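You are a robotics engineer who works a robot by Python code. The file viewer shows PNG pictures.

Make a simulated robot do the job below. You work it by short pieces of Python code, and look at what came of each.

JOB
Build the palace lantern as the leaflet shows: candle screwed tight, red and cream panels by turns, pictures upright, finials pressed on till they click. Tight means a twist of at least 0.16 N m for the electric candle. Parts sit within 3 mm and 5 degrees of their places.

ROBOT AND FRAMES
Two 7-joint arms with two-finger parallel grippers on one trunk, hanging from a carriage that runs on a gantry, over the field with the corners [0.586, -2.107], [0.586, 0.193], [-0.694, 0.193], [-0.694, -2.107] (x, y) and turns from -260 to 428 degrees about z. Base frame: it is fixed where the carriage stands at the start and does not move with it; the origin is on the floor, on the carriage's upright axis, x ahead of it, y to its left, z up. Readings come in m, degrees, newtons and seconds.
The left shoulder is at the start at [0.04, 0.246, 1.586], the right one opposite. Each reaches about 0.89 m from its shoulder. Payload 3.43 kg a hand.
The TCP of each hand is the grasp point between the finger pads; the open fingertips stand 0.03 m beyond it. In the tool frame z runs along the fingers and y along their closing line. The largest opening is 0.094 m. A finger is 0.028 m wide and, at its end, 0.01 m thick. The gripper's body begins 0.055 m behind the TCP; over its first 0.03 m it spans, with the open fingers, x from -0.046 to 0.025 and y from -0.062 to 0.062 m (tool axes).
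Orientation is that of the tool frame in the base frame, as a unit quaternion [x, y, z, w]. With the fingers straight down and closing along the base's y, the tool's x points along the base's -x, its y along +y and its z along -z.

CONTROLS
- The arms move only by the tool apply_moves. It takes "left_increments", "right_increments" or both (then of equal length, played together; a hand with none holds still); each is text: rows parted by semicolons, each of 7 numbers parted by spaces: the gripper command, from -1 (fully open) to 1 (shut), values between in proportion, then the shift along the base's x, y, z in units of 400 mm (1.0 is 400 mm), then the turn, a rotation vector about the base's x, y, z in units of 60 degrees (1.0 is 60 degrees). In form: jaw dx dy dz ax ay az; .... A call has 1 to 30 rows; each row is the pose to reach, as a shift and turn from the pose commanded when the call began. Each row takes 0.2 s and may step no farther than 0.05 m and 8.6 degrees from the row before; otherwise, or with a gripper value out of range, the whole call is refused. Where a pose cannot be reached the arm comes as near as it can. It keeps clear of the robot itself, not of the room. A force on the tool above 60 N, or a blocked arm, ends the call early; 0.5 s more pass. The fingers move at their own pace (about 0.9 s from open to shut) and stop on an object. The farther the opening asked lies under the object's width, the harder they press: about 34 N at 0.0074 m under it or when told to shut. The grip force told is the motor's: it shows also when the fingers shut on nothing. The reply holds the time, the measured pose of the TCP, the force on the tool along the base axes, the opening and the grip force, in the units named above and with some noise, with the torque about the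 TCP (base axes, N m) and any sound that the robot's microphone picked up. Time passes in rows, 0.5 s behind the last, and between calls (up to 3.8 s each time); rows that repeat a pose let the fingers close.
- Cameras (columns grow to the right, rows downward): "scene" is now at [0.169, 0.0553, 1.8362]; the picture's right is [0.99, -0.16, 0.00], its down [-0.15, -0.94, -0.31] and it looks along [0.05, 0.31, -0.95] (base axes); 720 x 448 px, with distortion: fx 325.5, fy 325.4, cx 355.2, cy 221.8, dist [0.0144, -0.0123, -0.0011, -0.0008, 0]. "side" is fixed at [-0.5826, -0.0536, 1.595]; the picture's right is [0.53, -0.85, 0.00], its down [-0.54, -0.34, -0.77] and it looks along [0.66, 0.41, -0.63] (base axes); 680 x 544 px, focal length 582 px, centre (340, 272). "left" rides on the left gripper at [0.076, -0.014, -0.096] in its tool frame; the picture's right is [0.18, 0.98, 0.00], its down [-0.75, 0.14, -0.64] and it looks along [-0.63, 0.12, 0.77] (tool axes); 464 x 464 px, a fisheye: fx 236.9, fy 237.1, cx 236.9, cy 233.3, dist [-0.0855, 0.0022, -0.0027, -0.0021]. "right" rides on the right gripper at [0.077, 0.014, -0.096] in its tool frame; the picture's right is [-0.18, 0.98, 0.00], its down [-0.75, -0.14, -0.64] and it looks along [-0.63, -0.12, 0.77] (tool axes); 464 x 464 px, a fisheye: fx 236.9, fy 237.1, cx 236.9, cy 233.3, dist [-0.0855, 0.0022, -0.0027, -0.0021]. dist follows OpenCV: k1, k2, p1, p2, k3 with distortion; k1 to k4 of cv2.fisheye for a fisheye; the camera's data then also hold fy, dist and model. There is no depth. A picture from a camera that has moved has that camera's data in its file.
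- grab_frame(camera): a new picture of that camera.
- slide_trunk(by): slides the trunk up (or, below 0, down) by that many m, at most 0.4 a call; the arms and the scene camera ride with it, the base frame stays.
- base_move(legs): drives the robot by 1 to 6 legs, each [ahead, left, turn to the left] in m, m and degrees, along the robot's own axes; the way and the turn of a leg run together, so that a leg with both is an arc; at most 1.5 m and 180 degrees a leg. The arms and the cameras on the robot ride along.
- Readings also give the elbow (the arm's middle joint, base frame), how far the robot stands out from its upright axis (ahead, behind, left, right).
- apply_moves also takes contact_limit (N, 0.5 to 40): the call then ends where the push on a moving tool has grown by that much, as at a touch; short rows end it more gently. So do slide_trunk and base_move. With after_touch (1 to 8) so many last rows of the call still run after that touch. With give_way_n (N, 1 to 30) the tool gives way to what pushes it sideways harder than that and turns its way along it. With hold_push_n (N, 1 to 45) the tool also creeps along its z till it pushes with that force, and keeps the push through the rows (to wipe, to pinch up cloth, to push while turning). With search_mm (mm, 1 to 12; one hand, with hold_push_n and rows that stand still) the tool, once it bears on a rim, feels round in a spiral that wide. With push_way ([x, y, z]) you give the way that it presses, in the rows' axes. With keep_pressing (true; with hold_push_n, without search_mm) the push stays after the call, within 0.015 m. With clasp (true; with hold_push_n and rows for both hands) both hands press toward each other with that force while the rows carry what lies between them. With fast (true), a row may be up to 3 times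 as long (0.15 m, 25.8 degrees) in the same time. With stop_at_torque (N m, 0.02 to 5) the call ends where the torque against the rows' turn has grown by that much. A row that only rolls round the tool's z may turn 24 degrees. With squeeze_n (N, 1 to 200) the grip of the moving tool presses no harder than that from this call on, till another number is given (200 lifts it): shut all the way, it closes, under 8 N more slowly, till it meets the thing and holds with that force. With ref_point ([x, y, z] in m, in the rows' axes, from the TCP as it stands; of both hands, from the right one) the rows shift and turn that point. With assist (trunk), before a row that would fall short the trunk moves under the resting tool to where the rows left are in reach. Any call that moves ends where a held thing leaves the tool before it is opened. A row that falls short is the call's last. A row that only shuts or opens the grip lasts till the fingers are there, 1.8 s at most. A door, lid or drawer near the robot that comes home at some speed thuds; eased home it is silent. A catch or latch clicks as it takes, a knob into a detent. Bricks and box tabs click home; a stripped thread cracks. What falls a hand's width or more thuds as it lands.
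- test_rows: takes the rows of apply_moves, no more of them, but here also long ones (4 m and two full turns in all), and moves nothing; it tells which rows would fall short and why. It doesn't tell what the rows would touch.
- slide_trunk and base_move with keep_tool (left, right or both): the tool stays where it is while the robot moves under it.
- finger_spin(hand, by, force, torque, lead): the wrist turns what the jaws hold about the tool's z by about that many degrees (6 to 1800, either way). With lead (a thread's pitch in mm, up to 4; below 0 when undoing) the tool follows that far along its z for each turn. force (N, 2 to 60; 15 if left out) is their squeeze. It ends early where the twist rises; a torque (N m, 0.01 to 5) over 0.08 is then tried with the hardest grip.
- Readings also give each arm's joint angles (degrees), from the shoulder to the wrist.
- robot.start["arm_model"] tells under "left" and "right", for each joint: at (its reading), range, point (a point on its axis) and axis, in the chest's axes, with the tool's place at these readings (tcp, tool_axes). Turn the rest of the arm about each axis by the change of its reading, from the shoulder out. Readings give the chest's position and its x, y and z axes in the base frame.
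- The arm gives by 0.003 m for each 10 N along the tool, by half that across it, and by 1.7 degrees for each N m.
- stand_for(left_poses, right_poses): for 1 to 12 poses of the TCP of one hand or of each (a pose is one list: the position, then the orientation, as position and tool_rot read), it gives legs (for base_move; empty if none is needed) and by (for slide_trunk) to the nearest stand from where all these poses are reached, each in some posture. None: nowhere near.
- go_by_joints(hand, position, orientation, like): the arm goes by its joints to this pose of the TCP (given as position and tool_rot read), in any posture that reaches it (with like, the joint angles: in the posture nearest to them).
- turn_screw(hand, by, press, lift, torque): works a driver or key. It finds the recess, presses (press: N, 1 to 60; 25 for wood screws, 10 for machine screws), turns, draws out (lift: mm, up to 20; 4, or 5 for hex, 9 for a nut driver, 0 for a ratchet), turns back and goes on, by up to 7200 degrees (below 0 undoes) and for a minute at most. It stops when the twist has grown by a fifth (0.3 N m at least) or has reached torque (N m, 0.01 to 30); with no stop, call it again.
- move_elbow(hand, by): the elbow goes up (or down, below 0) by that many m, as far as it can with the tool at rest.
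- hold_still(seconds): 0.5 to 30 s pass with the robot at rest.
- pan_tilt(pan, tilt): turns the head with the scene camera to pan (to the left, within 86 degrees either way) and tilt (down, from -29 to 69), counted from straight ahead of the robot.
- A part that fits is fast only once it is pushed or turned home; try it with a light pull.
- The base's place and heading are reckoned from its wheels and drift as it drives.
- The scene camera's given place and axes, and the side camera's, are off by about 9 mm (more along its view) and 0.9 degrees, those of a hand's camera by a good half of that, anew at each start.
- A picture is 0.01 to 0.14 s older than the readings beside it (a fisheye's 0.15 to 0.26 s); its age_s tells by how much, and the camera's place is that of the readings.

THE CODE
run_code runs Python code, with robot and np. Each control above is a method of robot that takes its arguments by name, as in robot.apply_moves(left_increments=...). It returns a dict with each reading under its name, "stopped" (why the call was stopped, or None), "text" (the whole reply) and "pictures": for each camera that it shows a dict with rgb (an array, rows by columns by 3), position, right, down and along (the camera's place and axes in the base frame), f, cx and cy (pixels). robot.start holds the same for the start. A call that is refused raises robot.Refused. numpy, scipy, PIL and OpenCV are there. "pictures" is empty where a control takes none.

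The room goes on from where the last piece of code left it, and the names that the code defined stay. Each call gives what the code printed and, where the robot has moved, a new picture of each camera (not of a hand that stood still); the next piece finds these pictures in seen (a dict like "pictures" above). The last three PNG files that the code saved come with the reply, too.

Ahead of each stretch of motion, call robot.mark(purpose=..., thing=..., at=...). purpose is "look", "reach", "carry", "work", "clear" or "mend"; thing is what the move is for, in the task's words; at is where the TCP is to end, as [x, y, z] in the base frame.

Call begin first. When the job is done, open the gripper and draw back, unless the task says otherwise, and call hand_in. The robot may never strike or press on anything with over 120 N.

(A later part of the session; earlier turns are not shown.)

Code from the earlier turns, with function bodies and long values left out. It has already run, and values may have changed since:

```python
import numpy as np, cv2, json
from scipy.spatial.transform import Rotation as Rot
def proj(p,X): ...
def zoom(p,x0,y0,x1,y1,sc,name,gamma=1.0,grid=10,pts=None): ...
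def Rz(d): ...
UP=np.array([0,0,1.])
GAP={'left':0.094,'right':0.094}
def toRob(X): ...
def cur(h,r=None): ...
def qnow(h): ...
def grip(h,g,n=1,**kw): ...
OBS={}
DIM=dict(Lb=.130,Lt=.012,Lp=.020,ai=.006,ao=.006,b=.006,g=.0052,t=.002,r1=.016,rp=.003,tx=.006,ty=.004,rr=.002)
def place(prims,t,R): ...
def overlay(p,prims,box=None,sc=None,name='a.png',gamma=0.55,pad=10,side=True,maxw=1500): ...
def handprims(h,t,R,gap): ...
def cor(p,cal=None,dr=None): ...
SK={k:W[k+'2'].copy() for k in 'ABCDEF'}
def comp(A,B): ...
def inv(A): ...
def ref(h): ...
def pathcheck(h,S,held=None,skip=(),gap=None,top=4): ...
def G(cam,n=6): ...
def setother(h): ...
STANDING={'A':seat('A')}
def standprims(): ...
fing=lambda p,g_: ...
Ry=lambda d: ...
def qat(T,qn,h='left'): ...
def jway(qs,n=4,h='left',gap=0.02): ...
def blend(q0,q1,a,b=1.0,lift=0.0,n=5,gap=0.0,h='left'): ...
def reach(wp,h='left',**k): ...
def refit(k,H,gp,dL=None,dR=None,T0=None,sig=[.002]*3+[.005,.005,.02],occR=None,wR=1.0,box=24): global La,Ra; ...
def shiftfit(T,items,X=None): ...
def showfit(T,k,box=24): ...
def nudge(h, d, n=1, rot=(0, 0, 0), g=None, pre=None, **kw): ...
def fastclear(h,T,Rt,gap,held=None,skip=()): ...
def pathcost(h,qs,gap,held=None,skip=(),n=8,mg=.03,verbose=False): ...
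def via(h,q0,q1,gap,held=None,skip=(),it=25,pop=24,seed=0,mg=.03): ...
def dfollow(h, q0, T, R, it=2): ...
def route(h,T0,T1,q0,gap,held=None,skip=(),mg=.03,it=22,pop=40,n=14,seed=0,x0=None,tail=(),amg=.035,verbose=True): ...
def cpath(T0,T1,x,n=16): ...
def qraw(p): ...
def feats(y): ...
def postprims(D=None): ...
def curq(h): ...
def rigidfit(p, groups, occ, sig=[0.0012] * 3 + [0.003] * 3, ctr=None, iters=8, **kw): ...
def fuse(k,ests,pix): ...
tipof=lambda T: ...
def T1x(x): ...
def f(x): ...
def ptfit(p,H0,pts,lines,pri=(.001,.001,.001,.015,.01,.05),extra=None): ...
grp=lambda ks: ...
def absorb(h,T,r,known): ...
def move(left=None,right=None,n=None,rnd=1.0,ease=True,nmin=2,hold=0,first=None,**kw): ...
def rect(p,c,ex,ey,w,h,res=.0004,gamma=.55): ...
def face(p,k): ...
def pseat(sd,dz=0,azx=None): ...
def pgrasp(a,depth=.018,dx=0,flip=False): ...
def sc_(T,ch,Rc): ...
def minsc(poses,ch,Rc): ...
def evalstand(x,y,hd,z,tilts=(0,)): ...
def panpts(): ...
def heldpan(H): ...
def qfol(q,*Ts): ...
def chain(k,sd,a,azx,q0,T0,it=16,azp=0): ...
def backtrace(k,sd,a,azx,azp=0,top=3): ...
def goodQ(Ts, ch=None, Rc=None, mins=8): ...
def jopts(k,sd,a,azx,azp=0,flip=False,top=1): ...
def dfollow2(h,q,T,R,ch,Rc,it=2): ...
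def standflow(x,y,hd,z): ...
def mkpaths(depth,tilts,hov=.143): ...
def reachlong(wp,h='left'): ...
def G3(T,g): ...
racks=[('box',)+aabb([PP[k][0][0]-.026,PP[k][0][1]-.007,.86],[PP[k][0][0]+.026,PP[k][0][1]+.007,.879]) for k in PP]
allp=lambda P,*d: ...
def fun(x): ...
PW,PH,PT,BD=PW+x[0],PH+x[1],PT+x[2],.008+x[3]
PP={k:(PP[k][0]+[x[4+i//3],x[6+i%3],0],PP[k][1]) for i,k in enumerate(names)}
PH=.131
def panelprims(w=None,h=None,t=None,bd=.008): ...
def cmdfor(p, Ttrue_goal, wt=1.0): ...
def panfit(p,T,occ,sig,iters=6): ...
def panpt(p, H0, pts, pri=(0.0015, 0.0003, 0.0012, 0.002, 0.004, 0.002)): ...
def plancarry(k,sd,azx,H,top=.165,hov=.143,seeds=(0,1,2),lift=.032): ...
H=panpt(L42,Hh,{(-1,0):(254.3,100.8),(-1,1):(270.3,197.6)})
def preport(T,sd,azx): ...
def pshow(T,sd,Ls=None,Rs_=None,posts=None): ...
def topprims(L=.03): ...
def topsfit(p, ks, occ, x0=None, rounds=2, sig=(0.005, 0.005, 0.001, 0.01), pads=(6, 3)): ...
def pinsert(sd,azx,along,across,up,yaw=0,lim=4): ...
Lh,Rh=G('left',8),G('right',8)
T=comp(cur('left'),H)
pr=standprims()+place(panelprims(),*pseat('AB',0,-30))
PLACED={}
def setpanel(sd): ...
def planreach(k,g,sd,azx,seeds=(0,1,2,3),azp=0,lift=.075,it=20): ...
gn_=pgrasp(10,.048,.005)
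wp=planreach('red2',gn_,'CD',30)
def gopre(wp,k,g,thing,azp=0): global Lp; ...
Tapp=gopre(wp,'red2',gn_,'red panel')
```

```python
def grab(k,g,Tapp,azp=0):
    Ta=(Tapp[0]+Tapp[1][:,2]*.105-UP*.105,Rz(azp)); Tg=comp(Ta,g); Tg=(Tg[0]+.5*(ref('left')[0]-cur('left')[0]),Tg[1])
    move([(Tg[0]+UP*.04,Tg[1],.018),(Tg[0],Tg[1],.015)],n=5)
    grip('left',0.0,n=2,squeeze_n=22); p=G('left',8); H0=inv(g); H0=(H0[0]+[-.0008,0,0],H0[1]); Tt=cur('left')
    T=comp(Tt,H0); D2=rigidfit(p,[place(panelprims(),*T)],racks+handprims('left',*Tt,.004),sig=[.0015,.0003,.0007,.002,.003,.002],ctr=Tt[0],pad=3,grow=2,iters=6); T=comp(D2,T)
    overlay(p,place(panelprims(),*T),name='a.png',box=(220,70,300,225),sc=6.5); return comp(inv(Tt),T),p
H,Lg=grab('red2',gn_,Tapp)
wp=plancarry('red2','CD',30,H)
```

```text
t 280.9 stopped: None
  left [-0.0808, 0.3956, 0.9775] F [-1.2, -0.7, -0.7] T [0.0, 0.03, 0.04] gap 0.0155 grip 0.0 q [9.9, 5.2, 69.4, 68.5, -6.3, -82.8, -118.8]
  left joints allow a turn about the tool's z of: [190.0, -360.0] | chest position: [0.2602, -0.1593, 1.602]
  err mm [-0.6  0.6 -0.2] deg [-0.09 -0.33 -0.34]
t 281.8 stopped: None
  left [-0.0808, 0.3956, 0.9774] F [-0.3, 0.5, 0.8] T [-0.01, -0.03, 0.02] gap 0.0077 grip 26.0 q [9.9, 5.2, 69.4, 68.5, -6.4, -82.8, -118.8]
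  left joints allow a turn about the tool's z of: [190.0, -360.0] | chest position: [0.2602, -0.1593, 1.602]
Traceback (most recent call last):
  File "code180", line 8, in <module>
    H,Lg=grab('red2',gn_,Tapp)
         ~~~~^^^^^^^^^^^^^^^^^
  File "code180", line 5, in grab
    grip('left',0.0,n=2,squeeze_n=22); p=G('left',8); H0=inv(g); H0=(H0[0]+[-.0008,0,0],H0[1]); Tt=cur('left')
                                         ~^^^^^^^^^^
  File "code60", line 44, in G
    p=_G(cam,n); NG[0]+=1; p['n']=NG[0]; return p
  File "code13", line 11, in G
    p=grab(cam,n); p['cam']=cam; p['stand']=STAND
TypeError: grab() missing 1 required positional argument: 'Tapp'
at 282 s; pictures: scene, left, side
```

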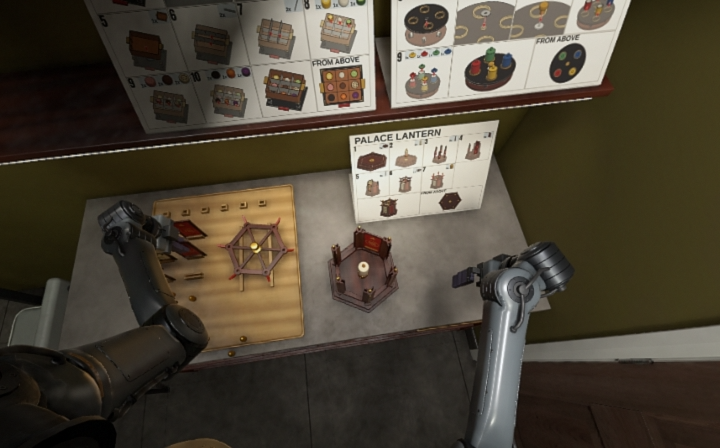

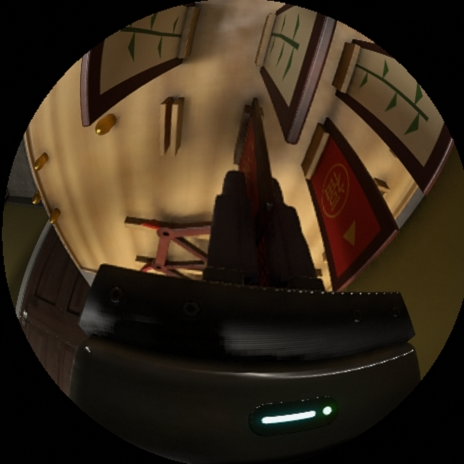

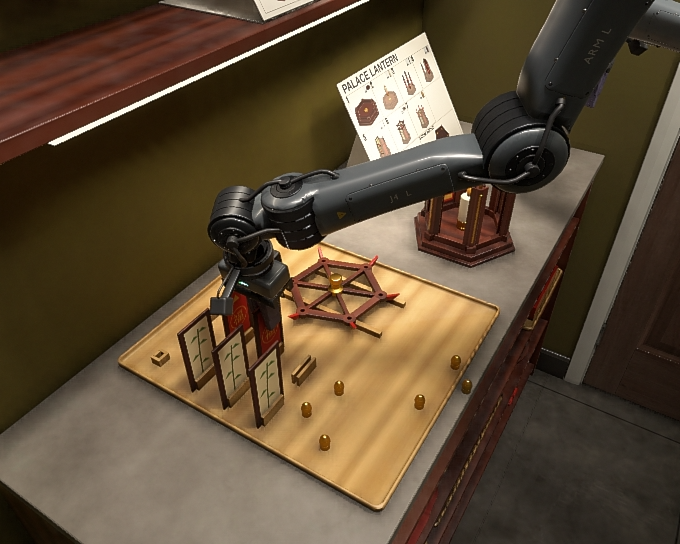

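```python
def grab(cam,n=1):
    acc=None
    for i in range(n):
        r=robot.grab_frame(camera=cam)
        p=r['pictures'][cam]
        acc=p['rgb'].astype(float) if acc is None else acc+p['rgb']
    p=dict(p); p['rgb']=np.clip(acc/n+0.5,0,255).astype(np.uint8); return p
def pmeasure(g):
    p=G('left',8); H0=inv(g); H0=(H0[0]+[-.0008,0,0],H0[1]); Tt=cur('left')
    T=comp(Tt,H0); D2=rigidfit(p,[place(panelprims(),*T)],racks+handprims('left',*Tt,.004),sig=[.0015,.0003,.0007,.002,.003,.002],ctr=Tt[0],pad=3,grow=2,iters=6); T=comp(D2,T)
    overlay(p,place(panelprims(),*T),name='a.png',box=(220,70,300,225),sc=6.5); return comp(inv(Tt),T),p
def ptake(k,g,Tapp,azp=0):
    Ta=(Tapp[0]+Tapp[1][:,2]*.105-UP*.105,Rz(azp)); Tg=comp(Ta,g); Tg=(Tg[0]+.5*(ref('left')[0]-cur('left')[0]),Tg[1])
    move([(Tg[0]+UP*.04,Tg[1],.018),(Tg[0],Tg[1],.015)],n=5)
    grip('left',0.0,n=2,squeeze_n=22); return pmeasure(g)
H,Lg=pmeasure(gn_)
wp=plancarry('red2','CD',30,H)
```

```text
rigid [ 0.15 -0.09  0.03] [-0.1  -0.09  0.  ] sd [0.39 0.17 0.61] rms 0.026
len 0.62 turn 47 dj 158 hand -0.000 env 0.047 body 0.024 lim 12 j2 -3 pen 0.17 qend [ -0.  -3. -30.  84.  12. -74.  -7.]
17 True True every row is in reach every row is in reach
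[(('held', 'pinC'), (0.0045, 16)), (('held', 'pinD'), (0.0045, 16)), (('held', 'postC'), (0.013, 16)), (('held', 'postD'), (0.013, 16)), (('held', 'tray'), (0.0234, 0))]
[[-0.078  0.397  1.002]
 [-0.078  0.397  1.01 ]
 [-0.028  0.385  1.019]
 [ 0.025  0.364  1.046]
 [ 0.081  0.337  1.083]
 [ 0.142  0.308  1.124]
 [ 0.209  0.277  1.16 ]
 [ 0.284  0.247  1.186]
 [ 0.368  0.22   1.194]
 [ 0.462  0.199  1.177]
 [ 0.462  0.199  1.155]]
at 282 s; pictures: scene, side, a.png
```

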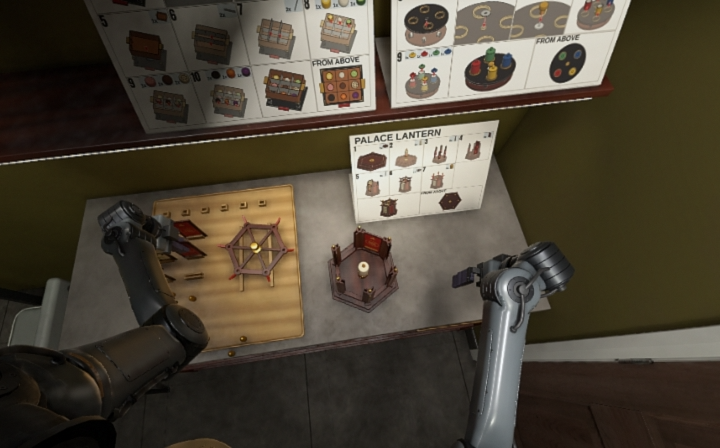

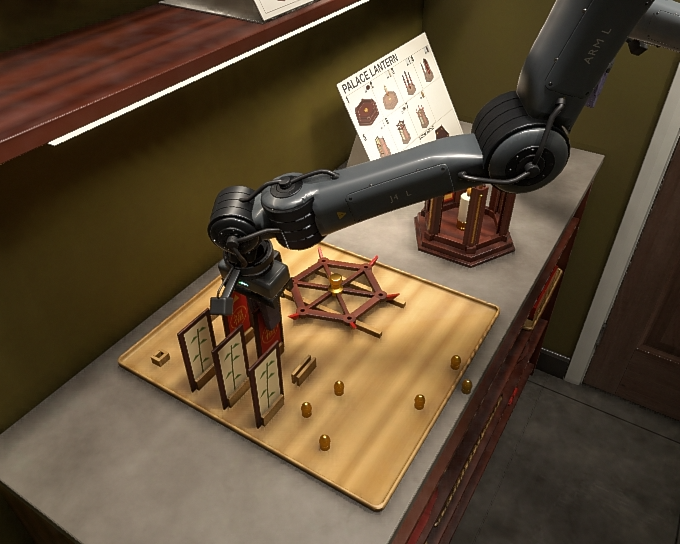

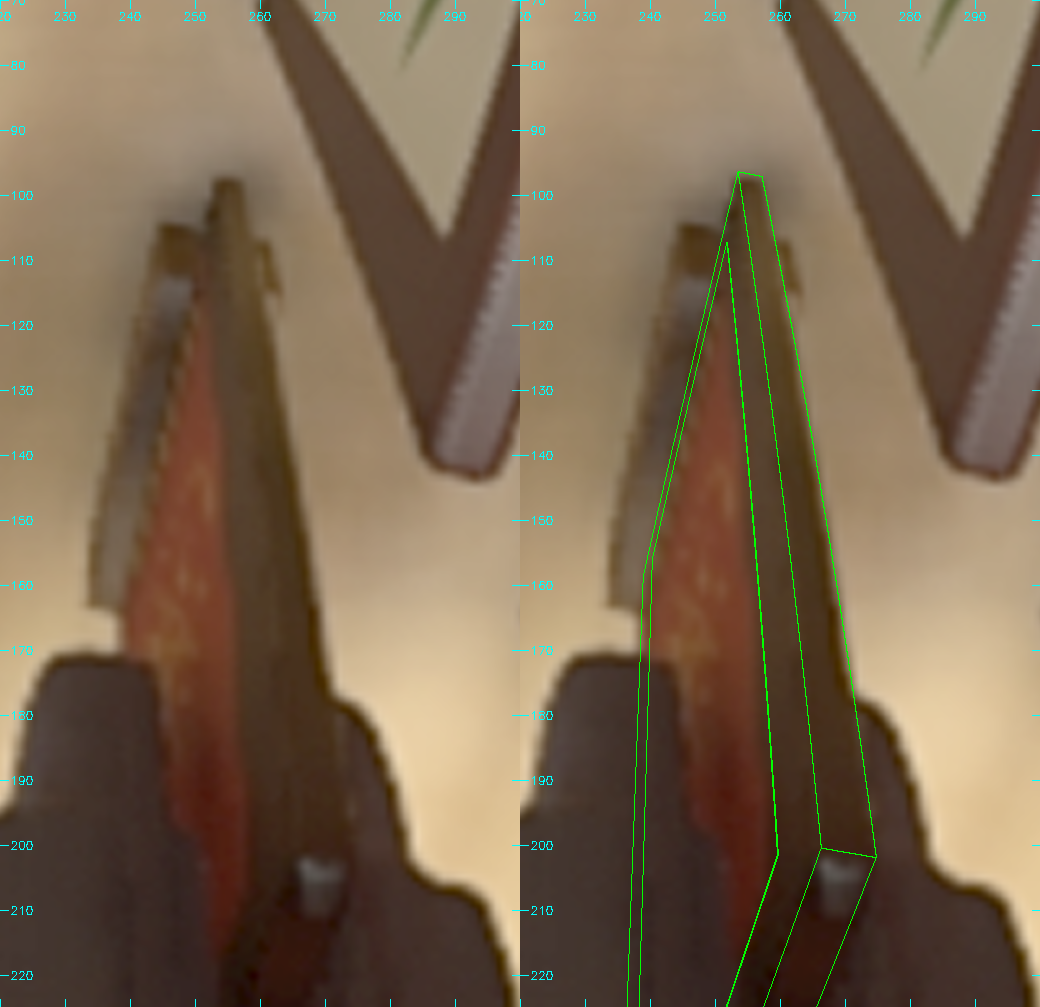

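```python
OFF=np.array([.001,.003,0])
def pcarry(wp,sd,azx,H,thing,off=OFF):
    global Lh,Rh
    wp=list(wp); wp[-1]=(wp[-1][0]+off,)+wp[-1][1:]; wp[-2]=(wp[-2][0]+off,)+wp[-2][1:]
    robot.mark(purpose='carry',thing=thing,at=[float(v) for v in toRob(comp(pseat(sd,0,azx),inv(H))[0])])
    move(wp,nmin=21); return phover(sd,azx,H,off)
def phover(sd,azx,H,off=OFF):
    global Lh,Rh
    Lh,Rh=G('left',8),G('right',8); Tt=cur('left'); T=comp(Tt,H); preport(T,sd,azx)
    occ=place(panelprims(),*T)+handprims('left',*Tt,.004)+sum([place(panelprims(),*PLACED[s]) for s in PLACED],[])
    D_,x=topsfit(Lh,sd,occ,np.r_[off,0],sig=(.005,.005,.0007,.01)); e=preport(comp(inv(D_),T),sd,azx)
    pshow(T,sd,posts={k:comp(D_,STANDING[k]) for k in sd}); return e
H=(H[0]+[-.0007,0,0],H[1]); e=pcarry(wp,'CD',30,H,'red panel')
```

```text
t 288.7 stopped: None
  left [0.4603, 0.2012, 1.1553] F [0.2, 0.2, 0.6] T [-0.01, 0.0, 0.01] gap 0.0076 grip 25.7 q [71.9, 19.4, -101.7, 99.6, -68.7, -27.6, 141.1]
  left joints allow a turn about the tool's z of: [340.0, -40.0] | chest position: [0.2601, -0.1593, 1.6023]
  err mm [-1.  -0.   0.3] deg [-0.07  0.12 -0.36]
corners mm (along,across,up): near [ 1.88  2.81 12.71] far [ 1.88  2.39 12.55] rot [ 0.    0.14 -0.36]
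left CD shift [-0.8   2.67 -0.1 ] yaw -0.13 sd [0.21 0.28 0.65] rms 0.032
corners mm (along,across,up): near [ 1.22  0.02 12.82] far [ 1.22 -0.24 12.65] rot [ 0.    0.14 -0.23]
at 289 s; pictures: scene, left, side, a.png, b.png
```

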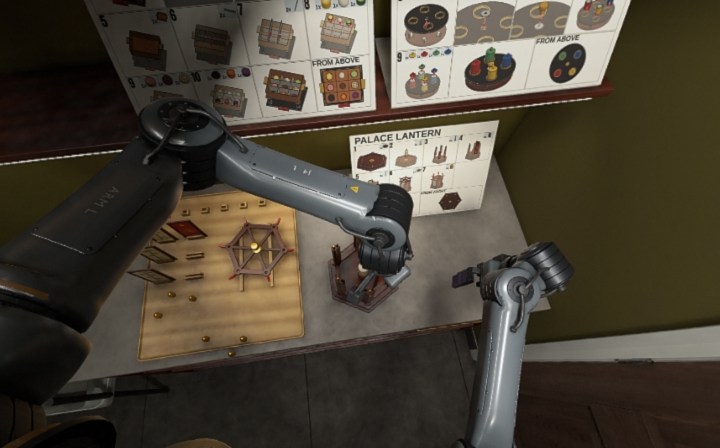

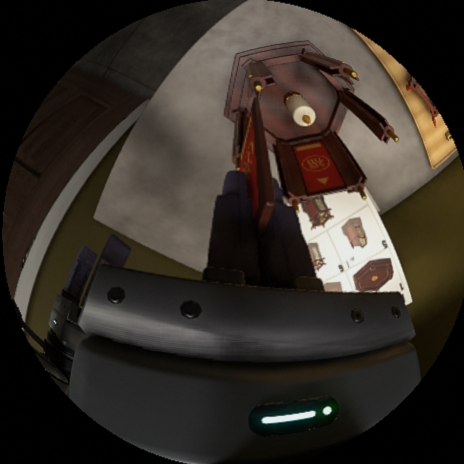

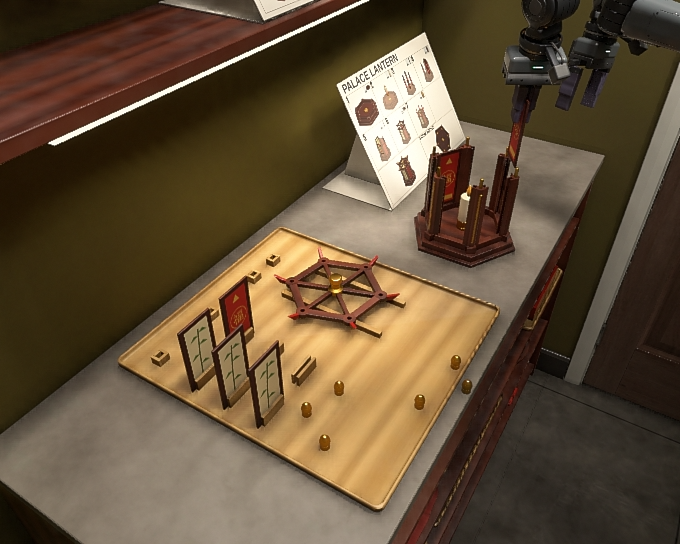

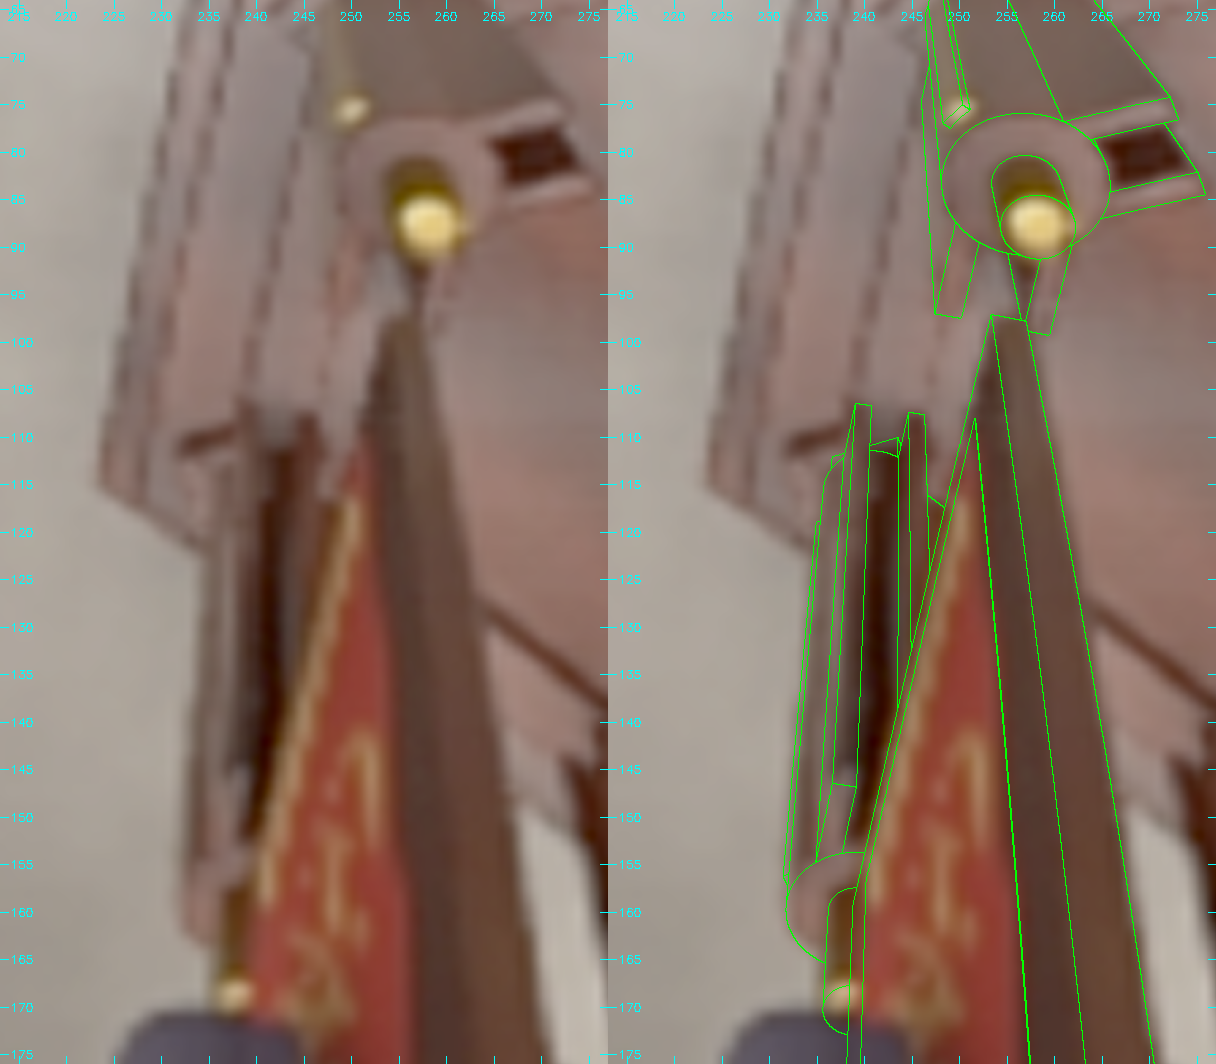

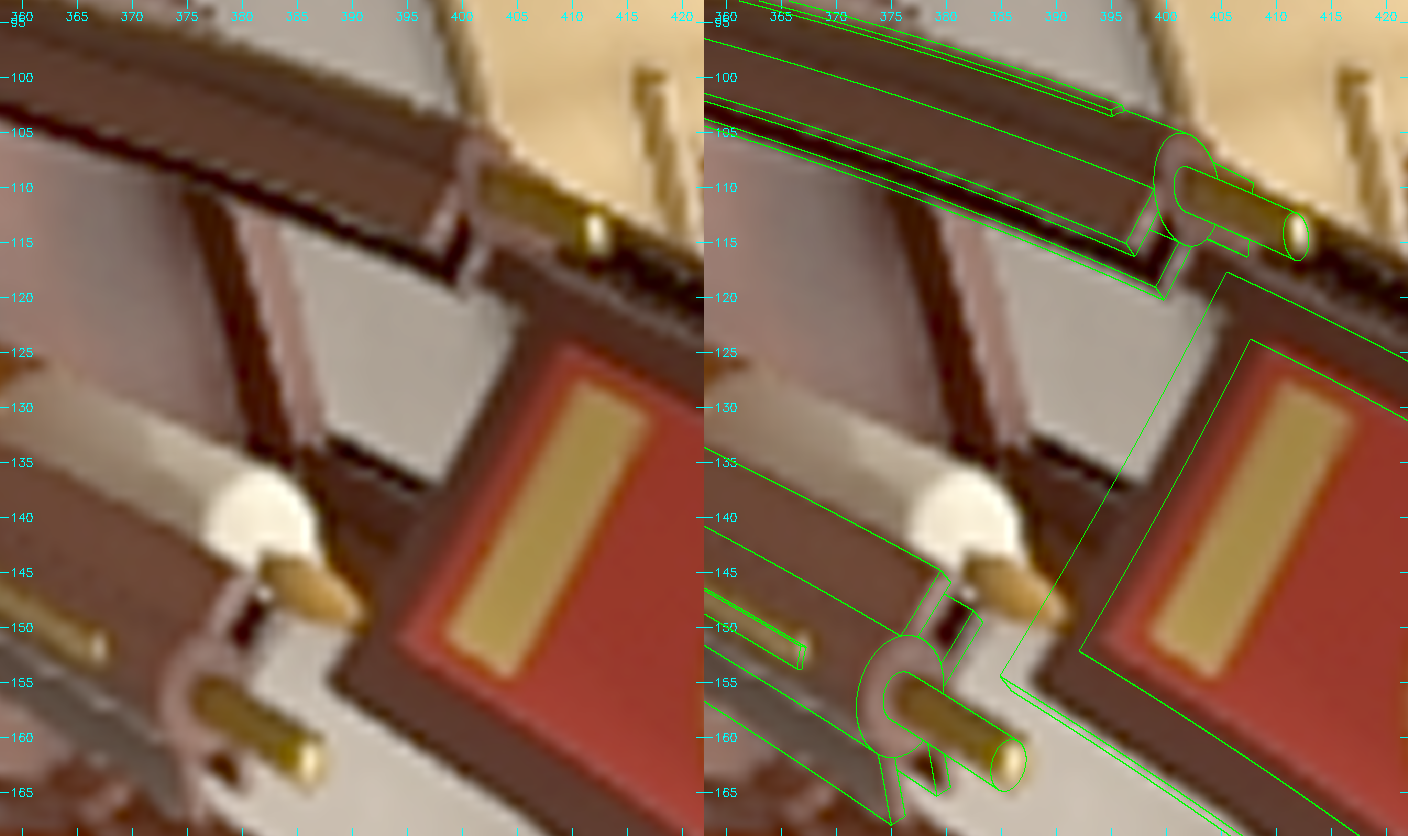

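```python
import inspect
robot.mark(purpose='work',thing='red panel',at=[float(v) for v in toRob(comp(pseat('CD',0,30),inv(H))[0])])
z0=cur('left')[0][2]
r=pinsert('CD',30,1.2,-0.1,13.5,-0.2)
print(r['text'] if isinstance(r,dict) else r)
print('travel',z0-cur('left')[0][2])
```

```text
t 290.3 stopped: stopped in row 4 (left hand): the force on the tool changed by as much as was asked; the commanded pose now lies on the row's line, as far along as the tool got
  left [0.4605, 0.201, 1.142] F [-0.4, 0.3, 0.4] T [0.02, 0.0, -0.04] gap 0.0076 grip 25.5 q [70.5, 19.3, -102.2, 98.3, -67.2, -28.6, 140.0]
  left joints allow a turn about the tool's z of: [330.0, -40.0] | chest position: [0.2602, -0.1593, 1.6022]
  moved mm [  0.2  -0.2 -13.3]
t: 290.3
left_position: [0.4605, 0.201, 1.142]
left_tool_rot: [-0.264, 0.961, 0.023, 0.084]
left_contact_force: [-0.4, 0.3, 0.4]
left_wrist_torque: [0.02, 0.0, -0.04]
left_finger_gap: 0.0076
left_gripper_force: 25.5
left_joint angles: [70.5, 19.3, -102.2, 98.3, -67.2, -28.6, 140.0]
left_elbow: [0.1807, 0.3159, 1.4889]
right_position: [0.6707, 0.1417, 1.1196]
right_tool_rot: [-0.58, 0.808, 0.084, -0.061]
right_contact_force: [-0.3, -0.2, 1.0]
right_wrist_torque: [-0.01, -0.03, -0.01]
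right_finger_gap: 0.094
right_gripper_force: 0.0
right_joint angles: [13.0, -4.5, -8.6, 86.1, 41.4, -104.4, -46.4]
right_elbow: [0.5187, -0.1599, 1.2805]
left joints allow a turn about the tool's z of: [330.0, -40.0]
trunk travel left (down, up): [-0.755, 0.026]
robot x, y, heading: [0.2594, -0.1618, 56.0]
stands out: [0.547, 0.094, 0.397, 0.308]
chest position: [0.2602, -0.1593, 1.6022]
chest axes: [[0.5589, 0.8293, 0.0], [-0.8293, 0.5589, 0.0], [0.0, 0.0, 1.0]]
head pan, tilt: [25.0, 66.1]
stopped in row 4 (left hand): the force on the tool changed by as much as was asked; the commanded pose now lies on the row's line, as far along as the tool got
travel 0.01330000000000009
at 290 s; pictures: scene, left, side
```

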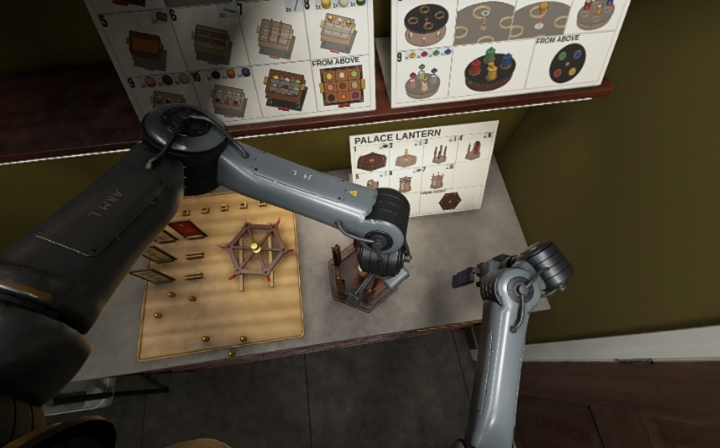

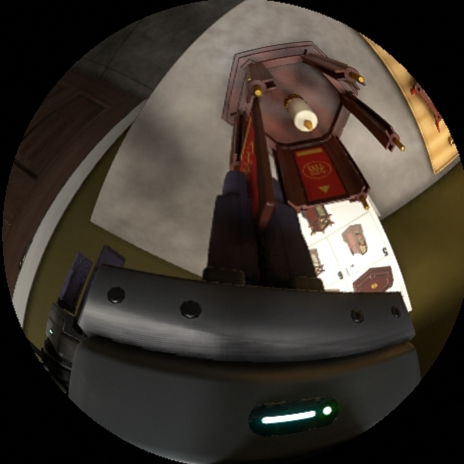

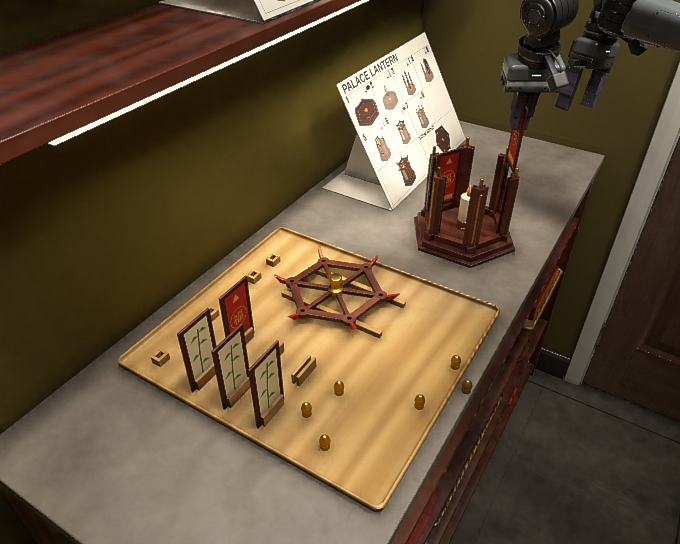

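```python
e=phover('CD',30,H)
print(DIM)
```

```text
corners mm (along,across,up): near [ 2.39  2.   -0.7 ] far [ 2.39  2.25 -0.62] rot [-0.11 -0.07  0.22]
left CD shift [ 1.48  1.92 -0.18] yaw -0.14 sd [0.21 0.24 0.63] rms 0.032
corners mm (along,across,up): near [ 0.14  1.01 -0.53] far [ 0.14  1.43 -0.44] rot [-0.11 -0.07  0.36]
{'Lb': 0.1308, 'Lt': 0.013, 'Lp': 0.019, 'ai': 0.007, 'ao': 0.007, 'b': 0.005, 'g': 0.0058, 't': 0.0025, 'r1': 0.0154, 'rp': 0.0031, 'tx': 0.0056, 'ty': 0.0038, 'rr': 0.002, 'rc': 0.0076, 'rg': 0.0084}
at 290 s; pictures: a.png, b.png
```

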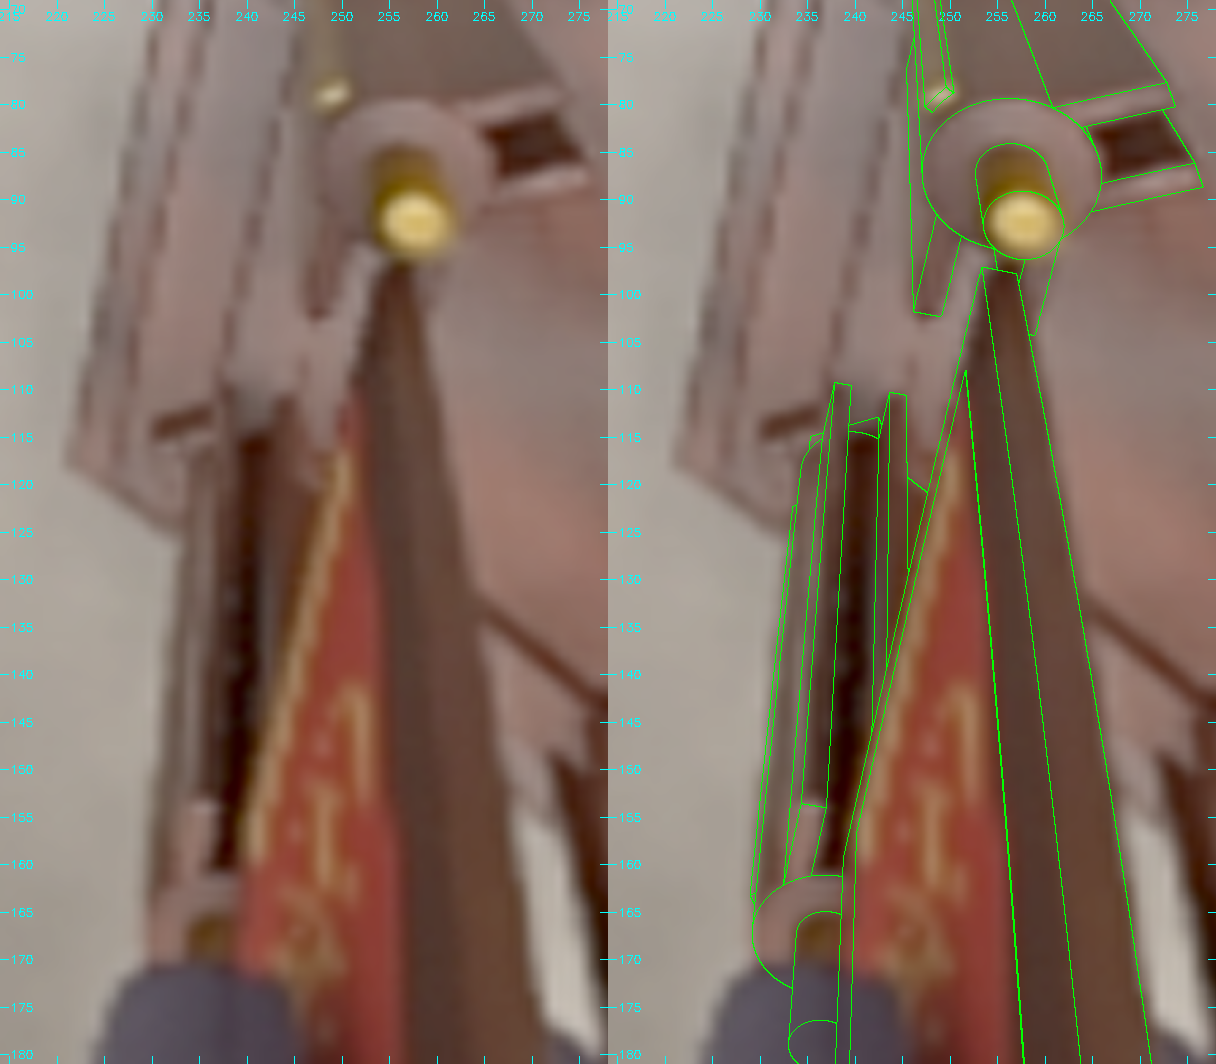

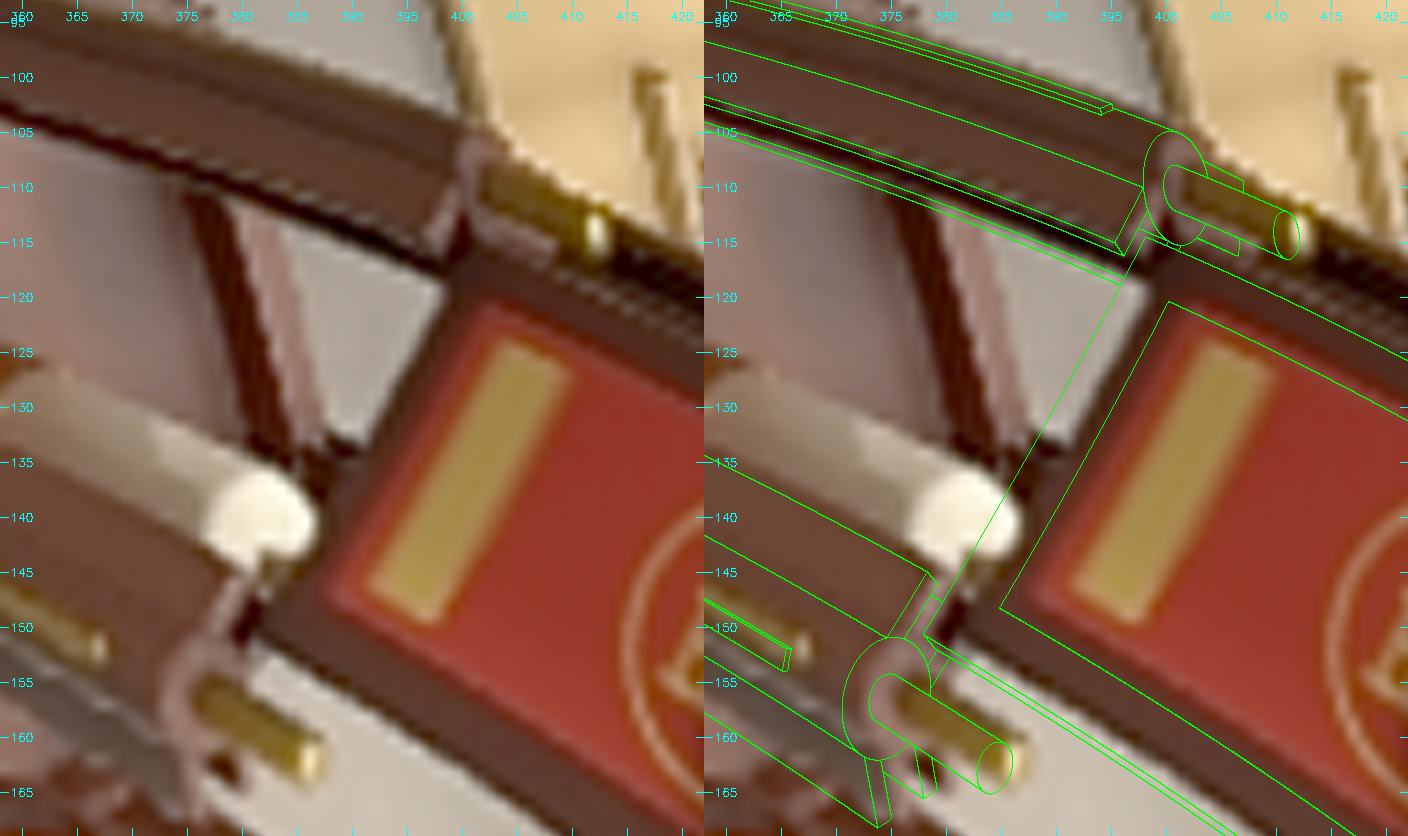

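```python
robot.mark(purpose='work',thing='red panel',at=[float(v) for v in toRob(comp(pseat('CD',0,30),inv(H))[0])])
z0=cur('left')[0][2]
Rs_=pseat('CD',0,30)[1]; pre=Rs_@np.array([-0.1,-1.5,0])/1000+UP*.001
r=nudge('left',[0,0,-(DIM['Lb']+.008)],20,pre=pre,rot=(0,0,-0.3),contact_limit=4)
print('travel',z0-cur('left')[0][2])
```

```text
t 291.7 stopped: stopped in row 4 (left hand): the force on the tool changed by as much as was asked; the commanded pose now lies on the row's line, as far along as the tool got
  left [0.4604, 0.1992, 1.1408] F [0.4, -0.7, -0.1] T [0.0, 0.01, 0.01] gap 0.0076 grip 26.3 q [70.3, 19.2, -102.1, 98.3, -67.2, -28.7, 139.5]
  left joints allow a turn about the tool's z of: [330.0, -40.0] | chest position: [0.2602, -0.1593, 1.6023]
  moved mm [-0.1 -1.8 -1.2]
travel 0.0011999999999998678
at 292 s; pictures: scene, side
```

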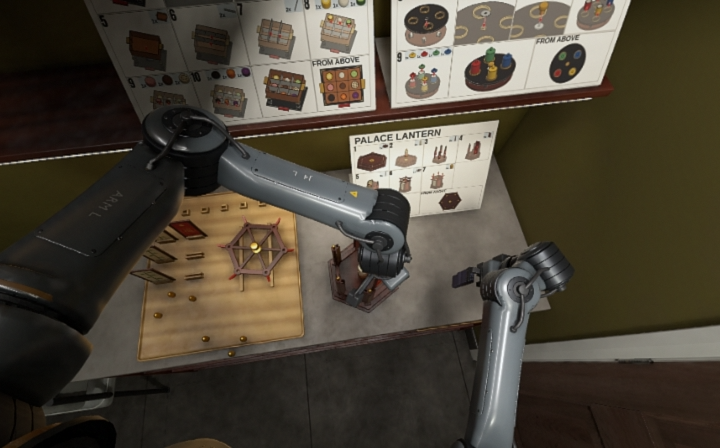

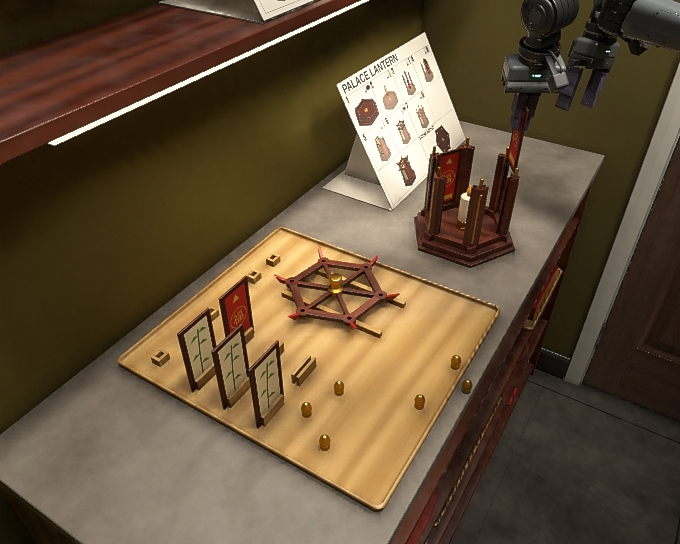

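```python
e=phover('CD',30,H)
H2,_=pmeasure(inv(H)); print((H2[0]-H[0])*1000, np.degrees(Rot.from_matrix(H2[1]@H[1].T).as_rotvec()))
e=phover('CD',30,H)
zoom(Lh,225,75,280,185,10,'c.png',gamma=.8)
```

```text
corners mm (along,across,up): near [ 1.17  0.89 -1.85] far [ 1.17  0.61 -1.89] rot [-0.04  0.03 -0.25]
left CD shift [1.35 1.76 0.02] yaw -0.1 sd [0.22 0.26 0.65] rms 0.033
corners mm (along,across,up): near [-0.89 -0.   -1.86] far [-0.89 -0.17 -1.9 ] rot [-0.04  0.03 -0.15]
rigid [-0.84 -0.33 -0.29] [-0.1  -0.07 -0.1 ] sd [0.24 0.23 0.44] rms 0.041
[ 0.116  -0.1107  0.133 ] [ 0.136  -0.0095  0.0789]
corners mm (along,across,up): near [ 1.17  0.89 -1.85] far [ 1.17  0.61 -1.89] rot [-0.04  0.03 -0.25]
left CD shift [1.33 1.76 0.08] yaw -0.07 sd [0.22 0.27 0.64] rms 0.033
corners mm (along,across,up): near [-0.87  0.01 -1.93] far [-0.87 -0.19 -1.97] rot [-0.04  0.03 -0.18]
at 292 s; pictures: a.png, b.png, c.png
```

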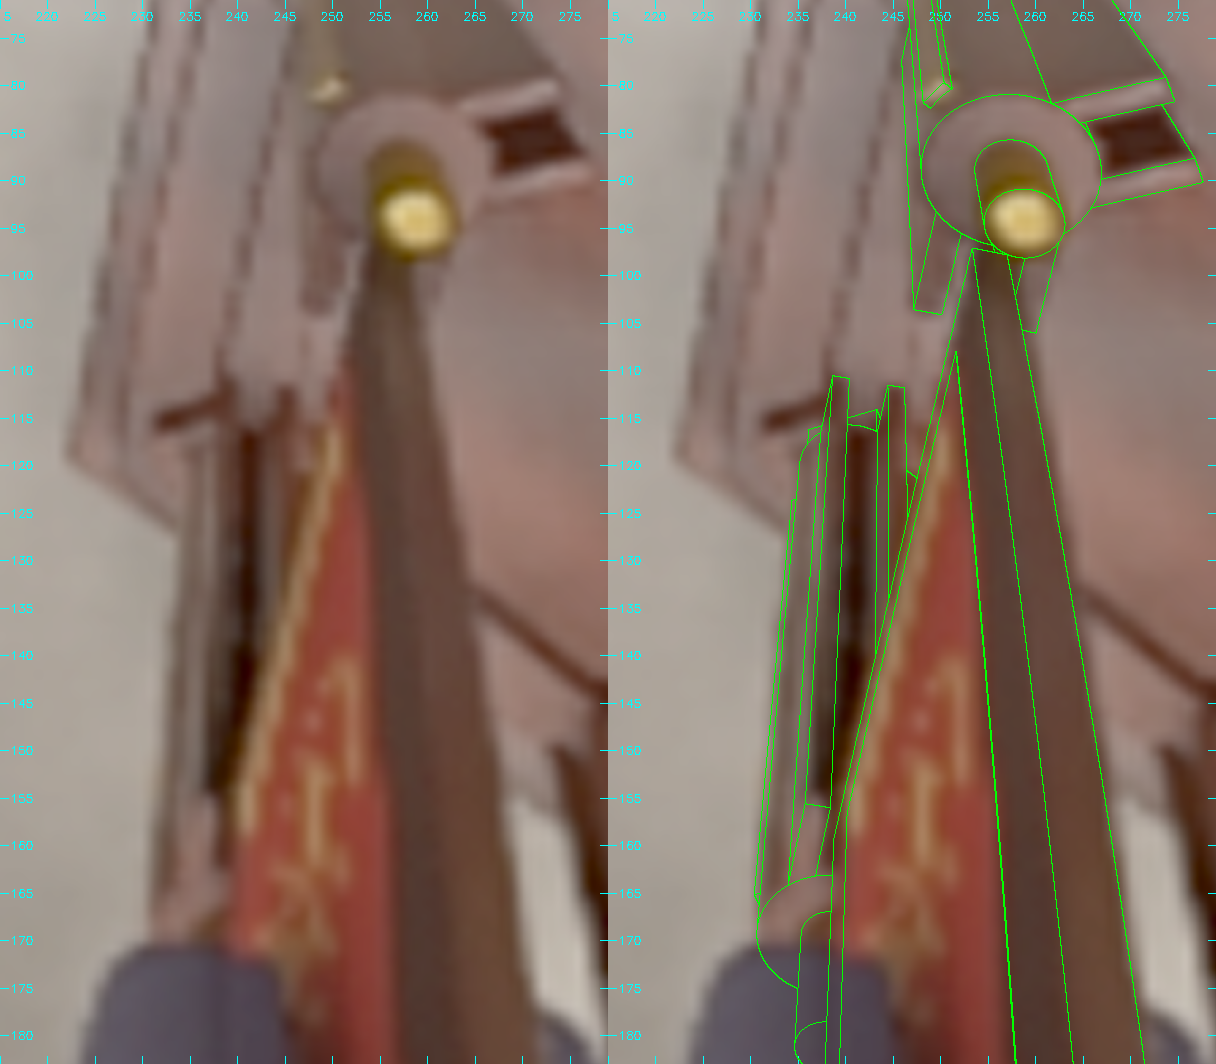

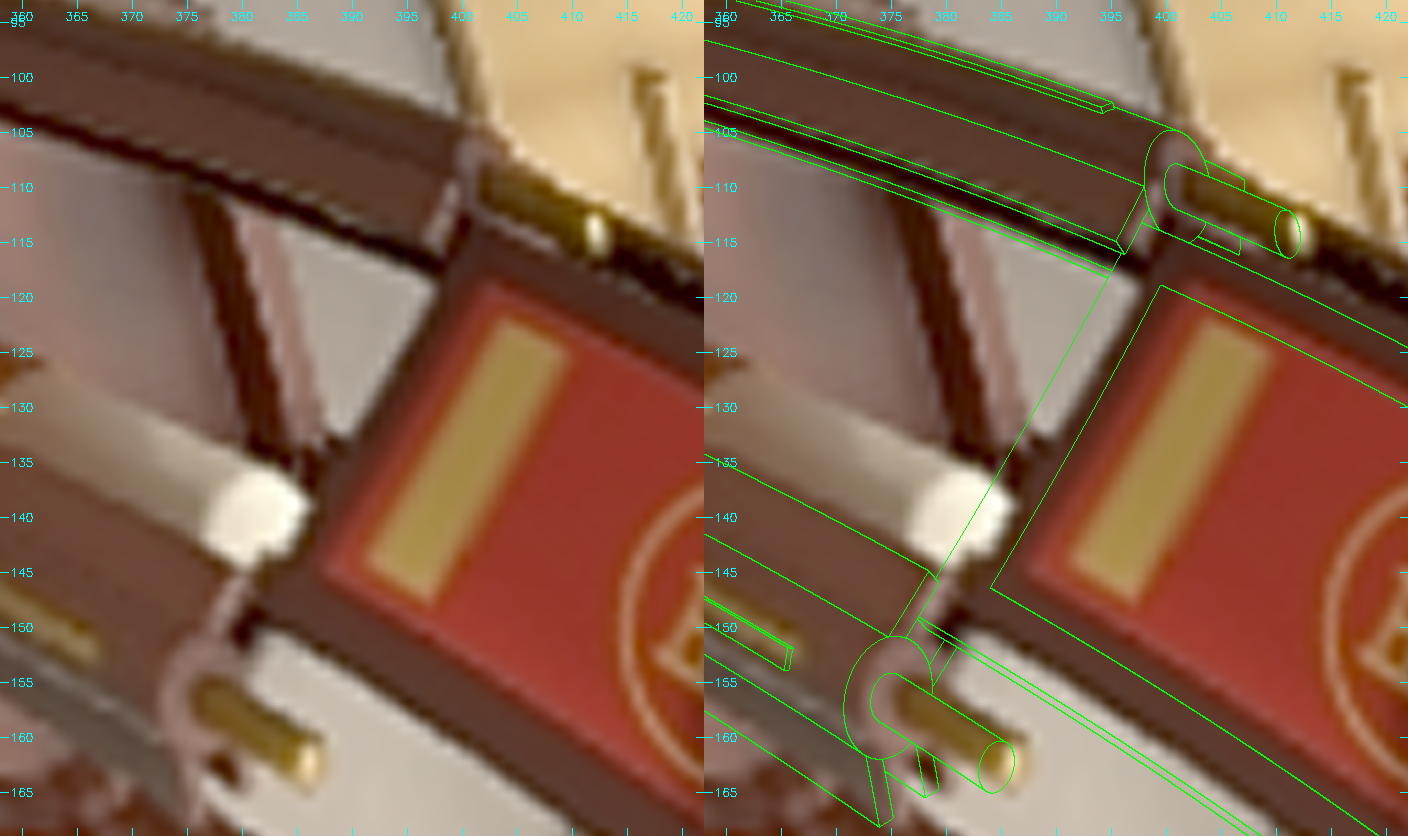

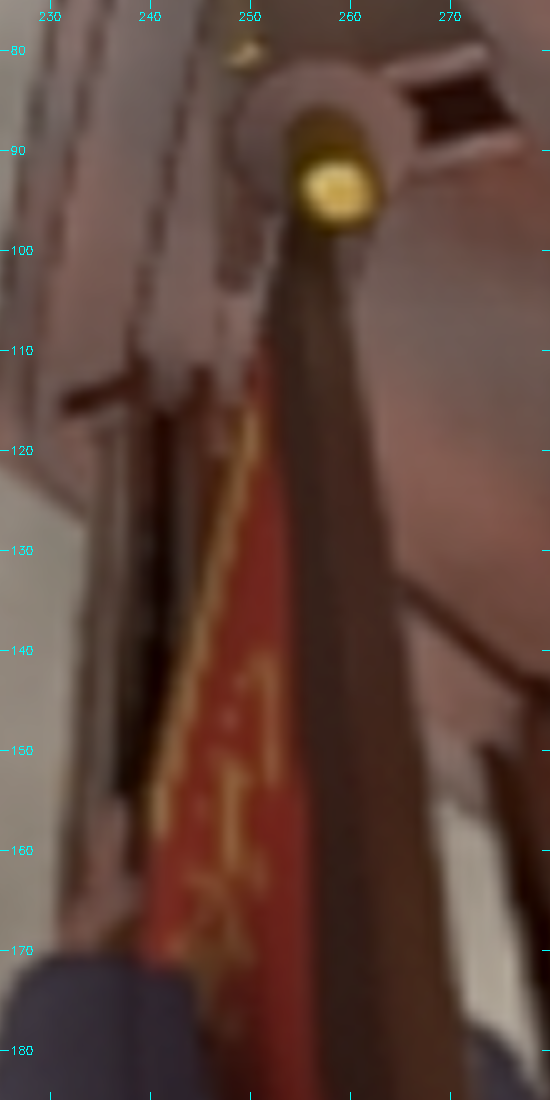

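```python
robot.mark(purpose='work',thing='red panel',at=[float(v) for v in toRob(comp(pseat('CD',0,30),inv(H))[0])])
z0=cur('left')[0][2]
Rs_=pseat('CD',0,30)[1]; pre=Rs_@np.array([1.7,-0.1,0])/1000+UP*.001
r=nudge('left',[0,0,-(DIM['Lb']+.008)],20,pre=pre,rot=(0,0,0.1),contact_limit=4)
print('travel',z0-cur('left')[0][2])
```

```text
t 293.1 stopped: stopped in row 4 (left hand): the force on the tool changed by as much as was asked; the commanded pose now lies on the row's line, as far along as the tool got
  left [0.4621, 0.2007, 1.1411] F [-0.2, -0.2, 0.2] T [0.01, 0.0, 0.04] gap 0.0076 grip 26.2 q [70.2, 19.1, -101.9, 97.8, -67.2, -28.7, 139.2]
  left joints allow a turn about the tool's z of: [330.0, -40.0] | chest position: [0.2602, -0.1593, 1.6023]
  moved mm [1.7 1.5 0.3]
travel -0.00029999999999996696
at 293 s; pictures: scene, side
```

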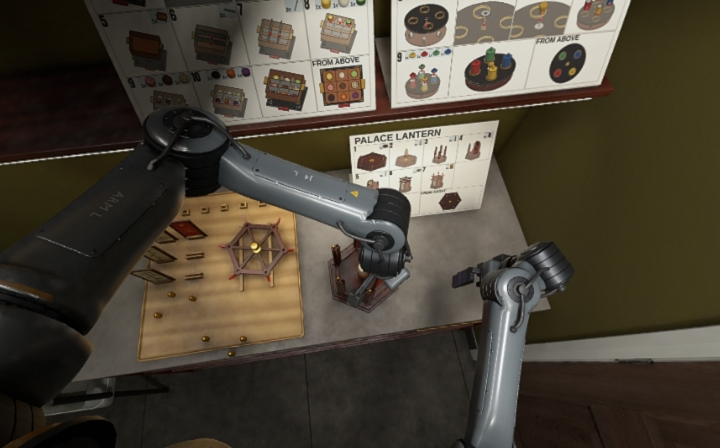

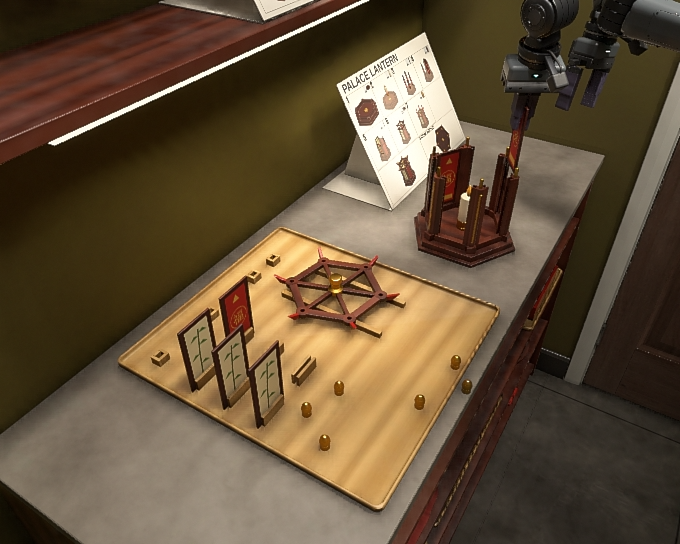

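```python
e=phover('CD',30,H)
S_=G('side',8); uv=proj(cor(S_),[SK[k]+UP*DIM['Lb'] for k in 'CD']); c=uv.mean(0).astype(int); print(uv)
overlay(S_,place(panelprims(),*comp(cur('left'),H))+sum([place(postprims(),*STANDING[k]) for k in 'CD'],[]),name='c.png',box=(c[0]-25,c[1]-35,c[0]+25,c[1]+25),sc=13)
```

```text
corners mm (along,across,up): near [ 3.39  1.32 -1.55] far [ 3.39  1.03 -1.59] rot [-0.04  0.03 -0.25]
left CD shift [1.8  2.87 0.05] yaw -0.13 sd [0.22 0.27 0.64] rms 0.033
corners mm (along,across,up): near [ 0.39 -0.32 -1.6 ] far [ 0.38 -0.45 -1.64] rot [-0.04  0.03 -0.12]
[[506.2194 155.2739]
 [515.0971 176.4213]]
at 293 s; pictures: a.png, b.png, c.png
```

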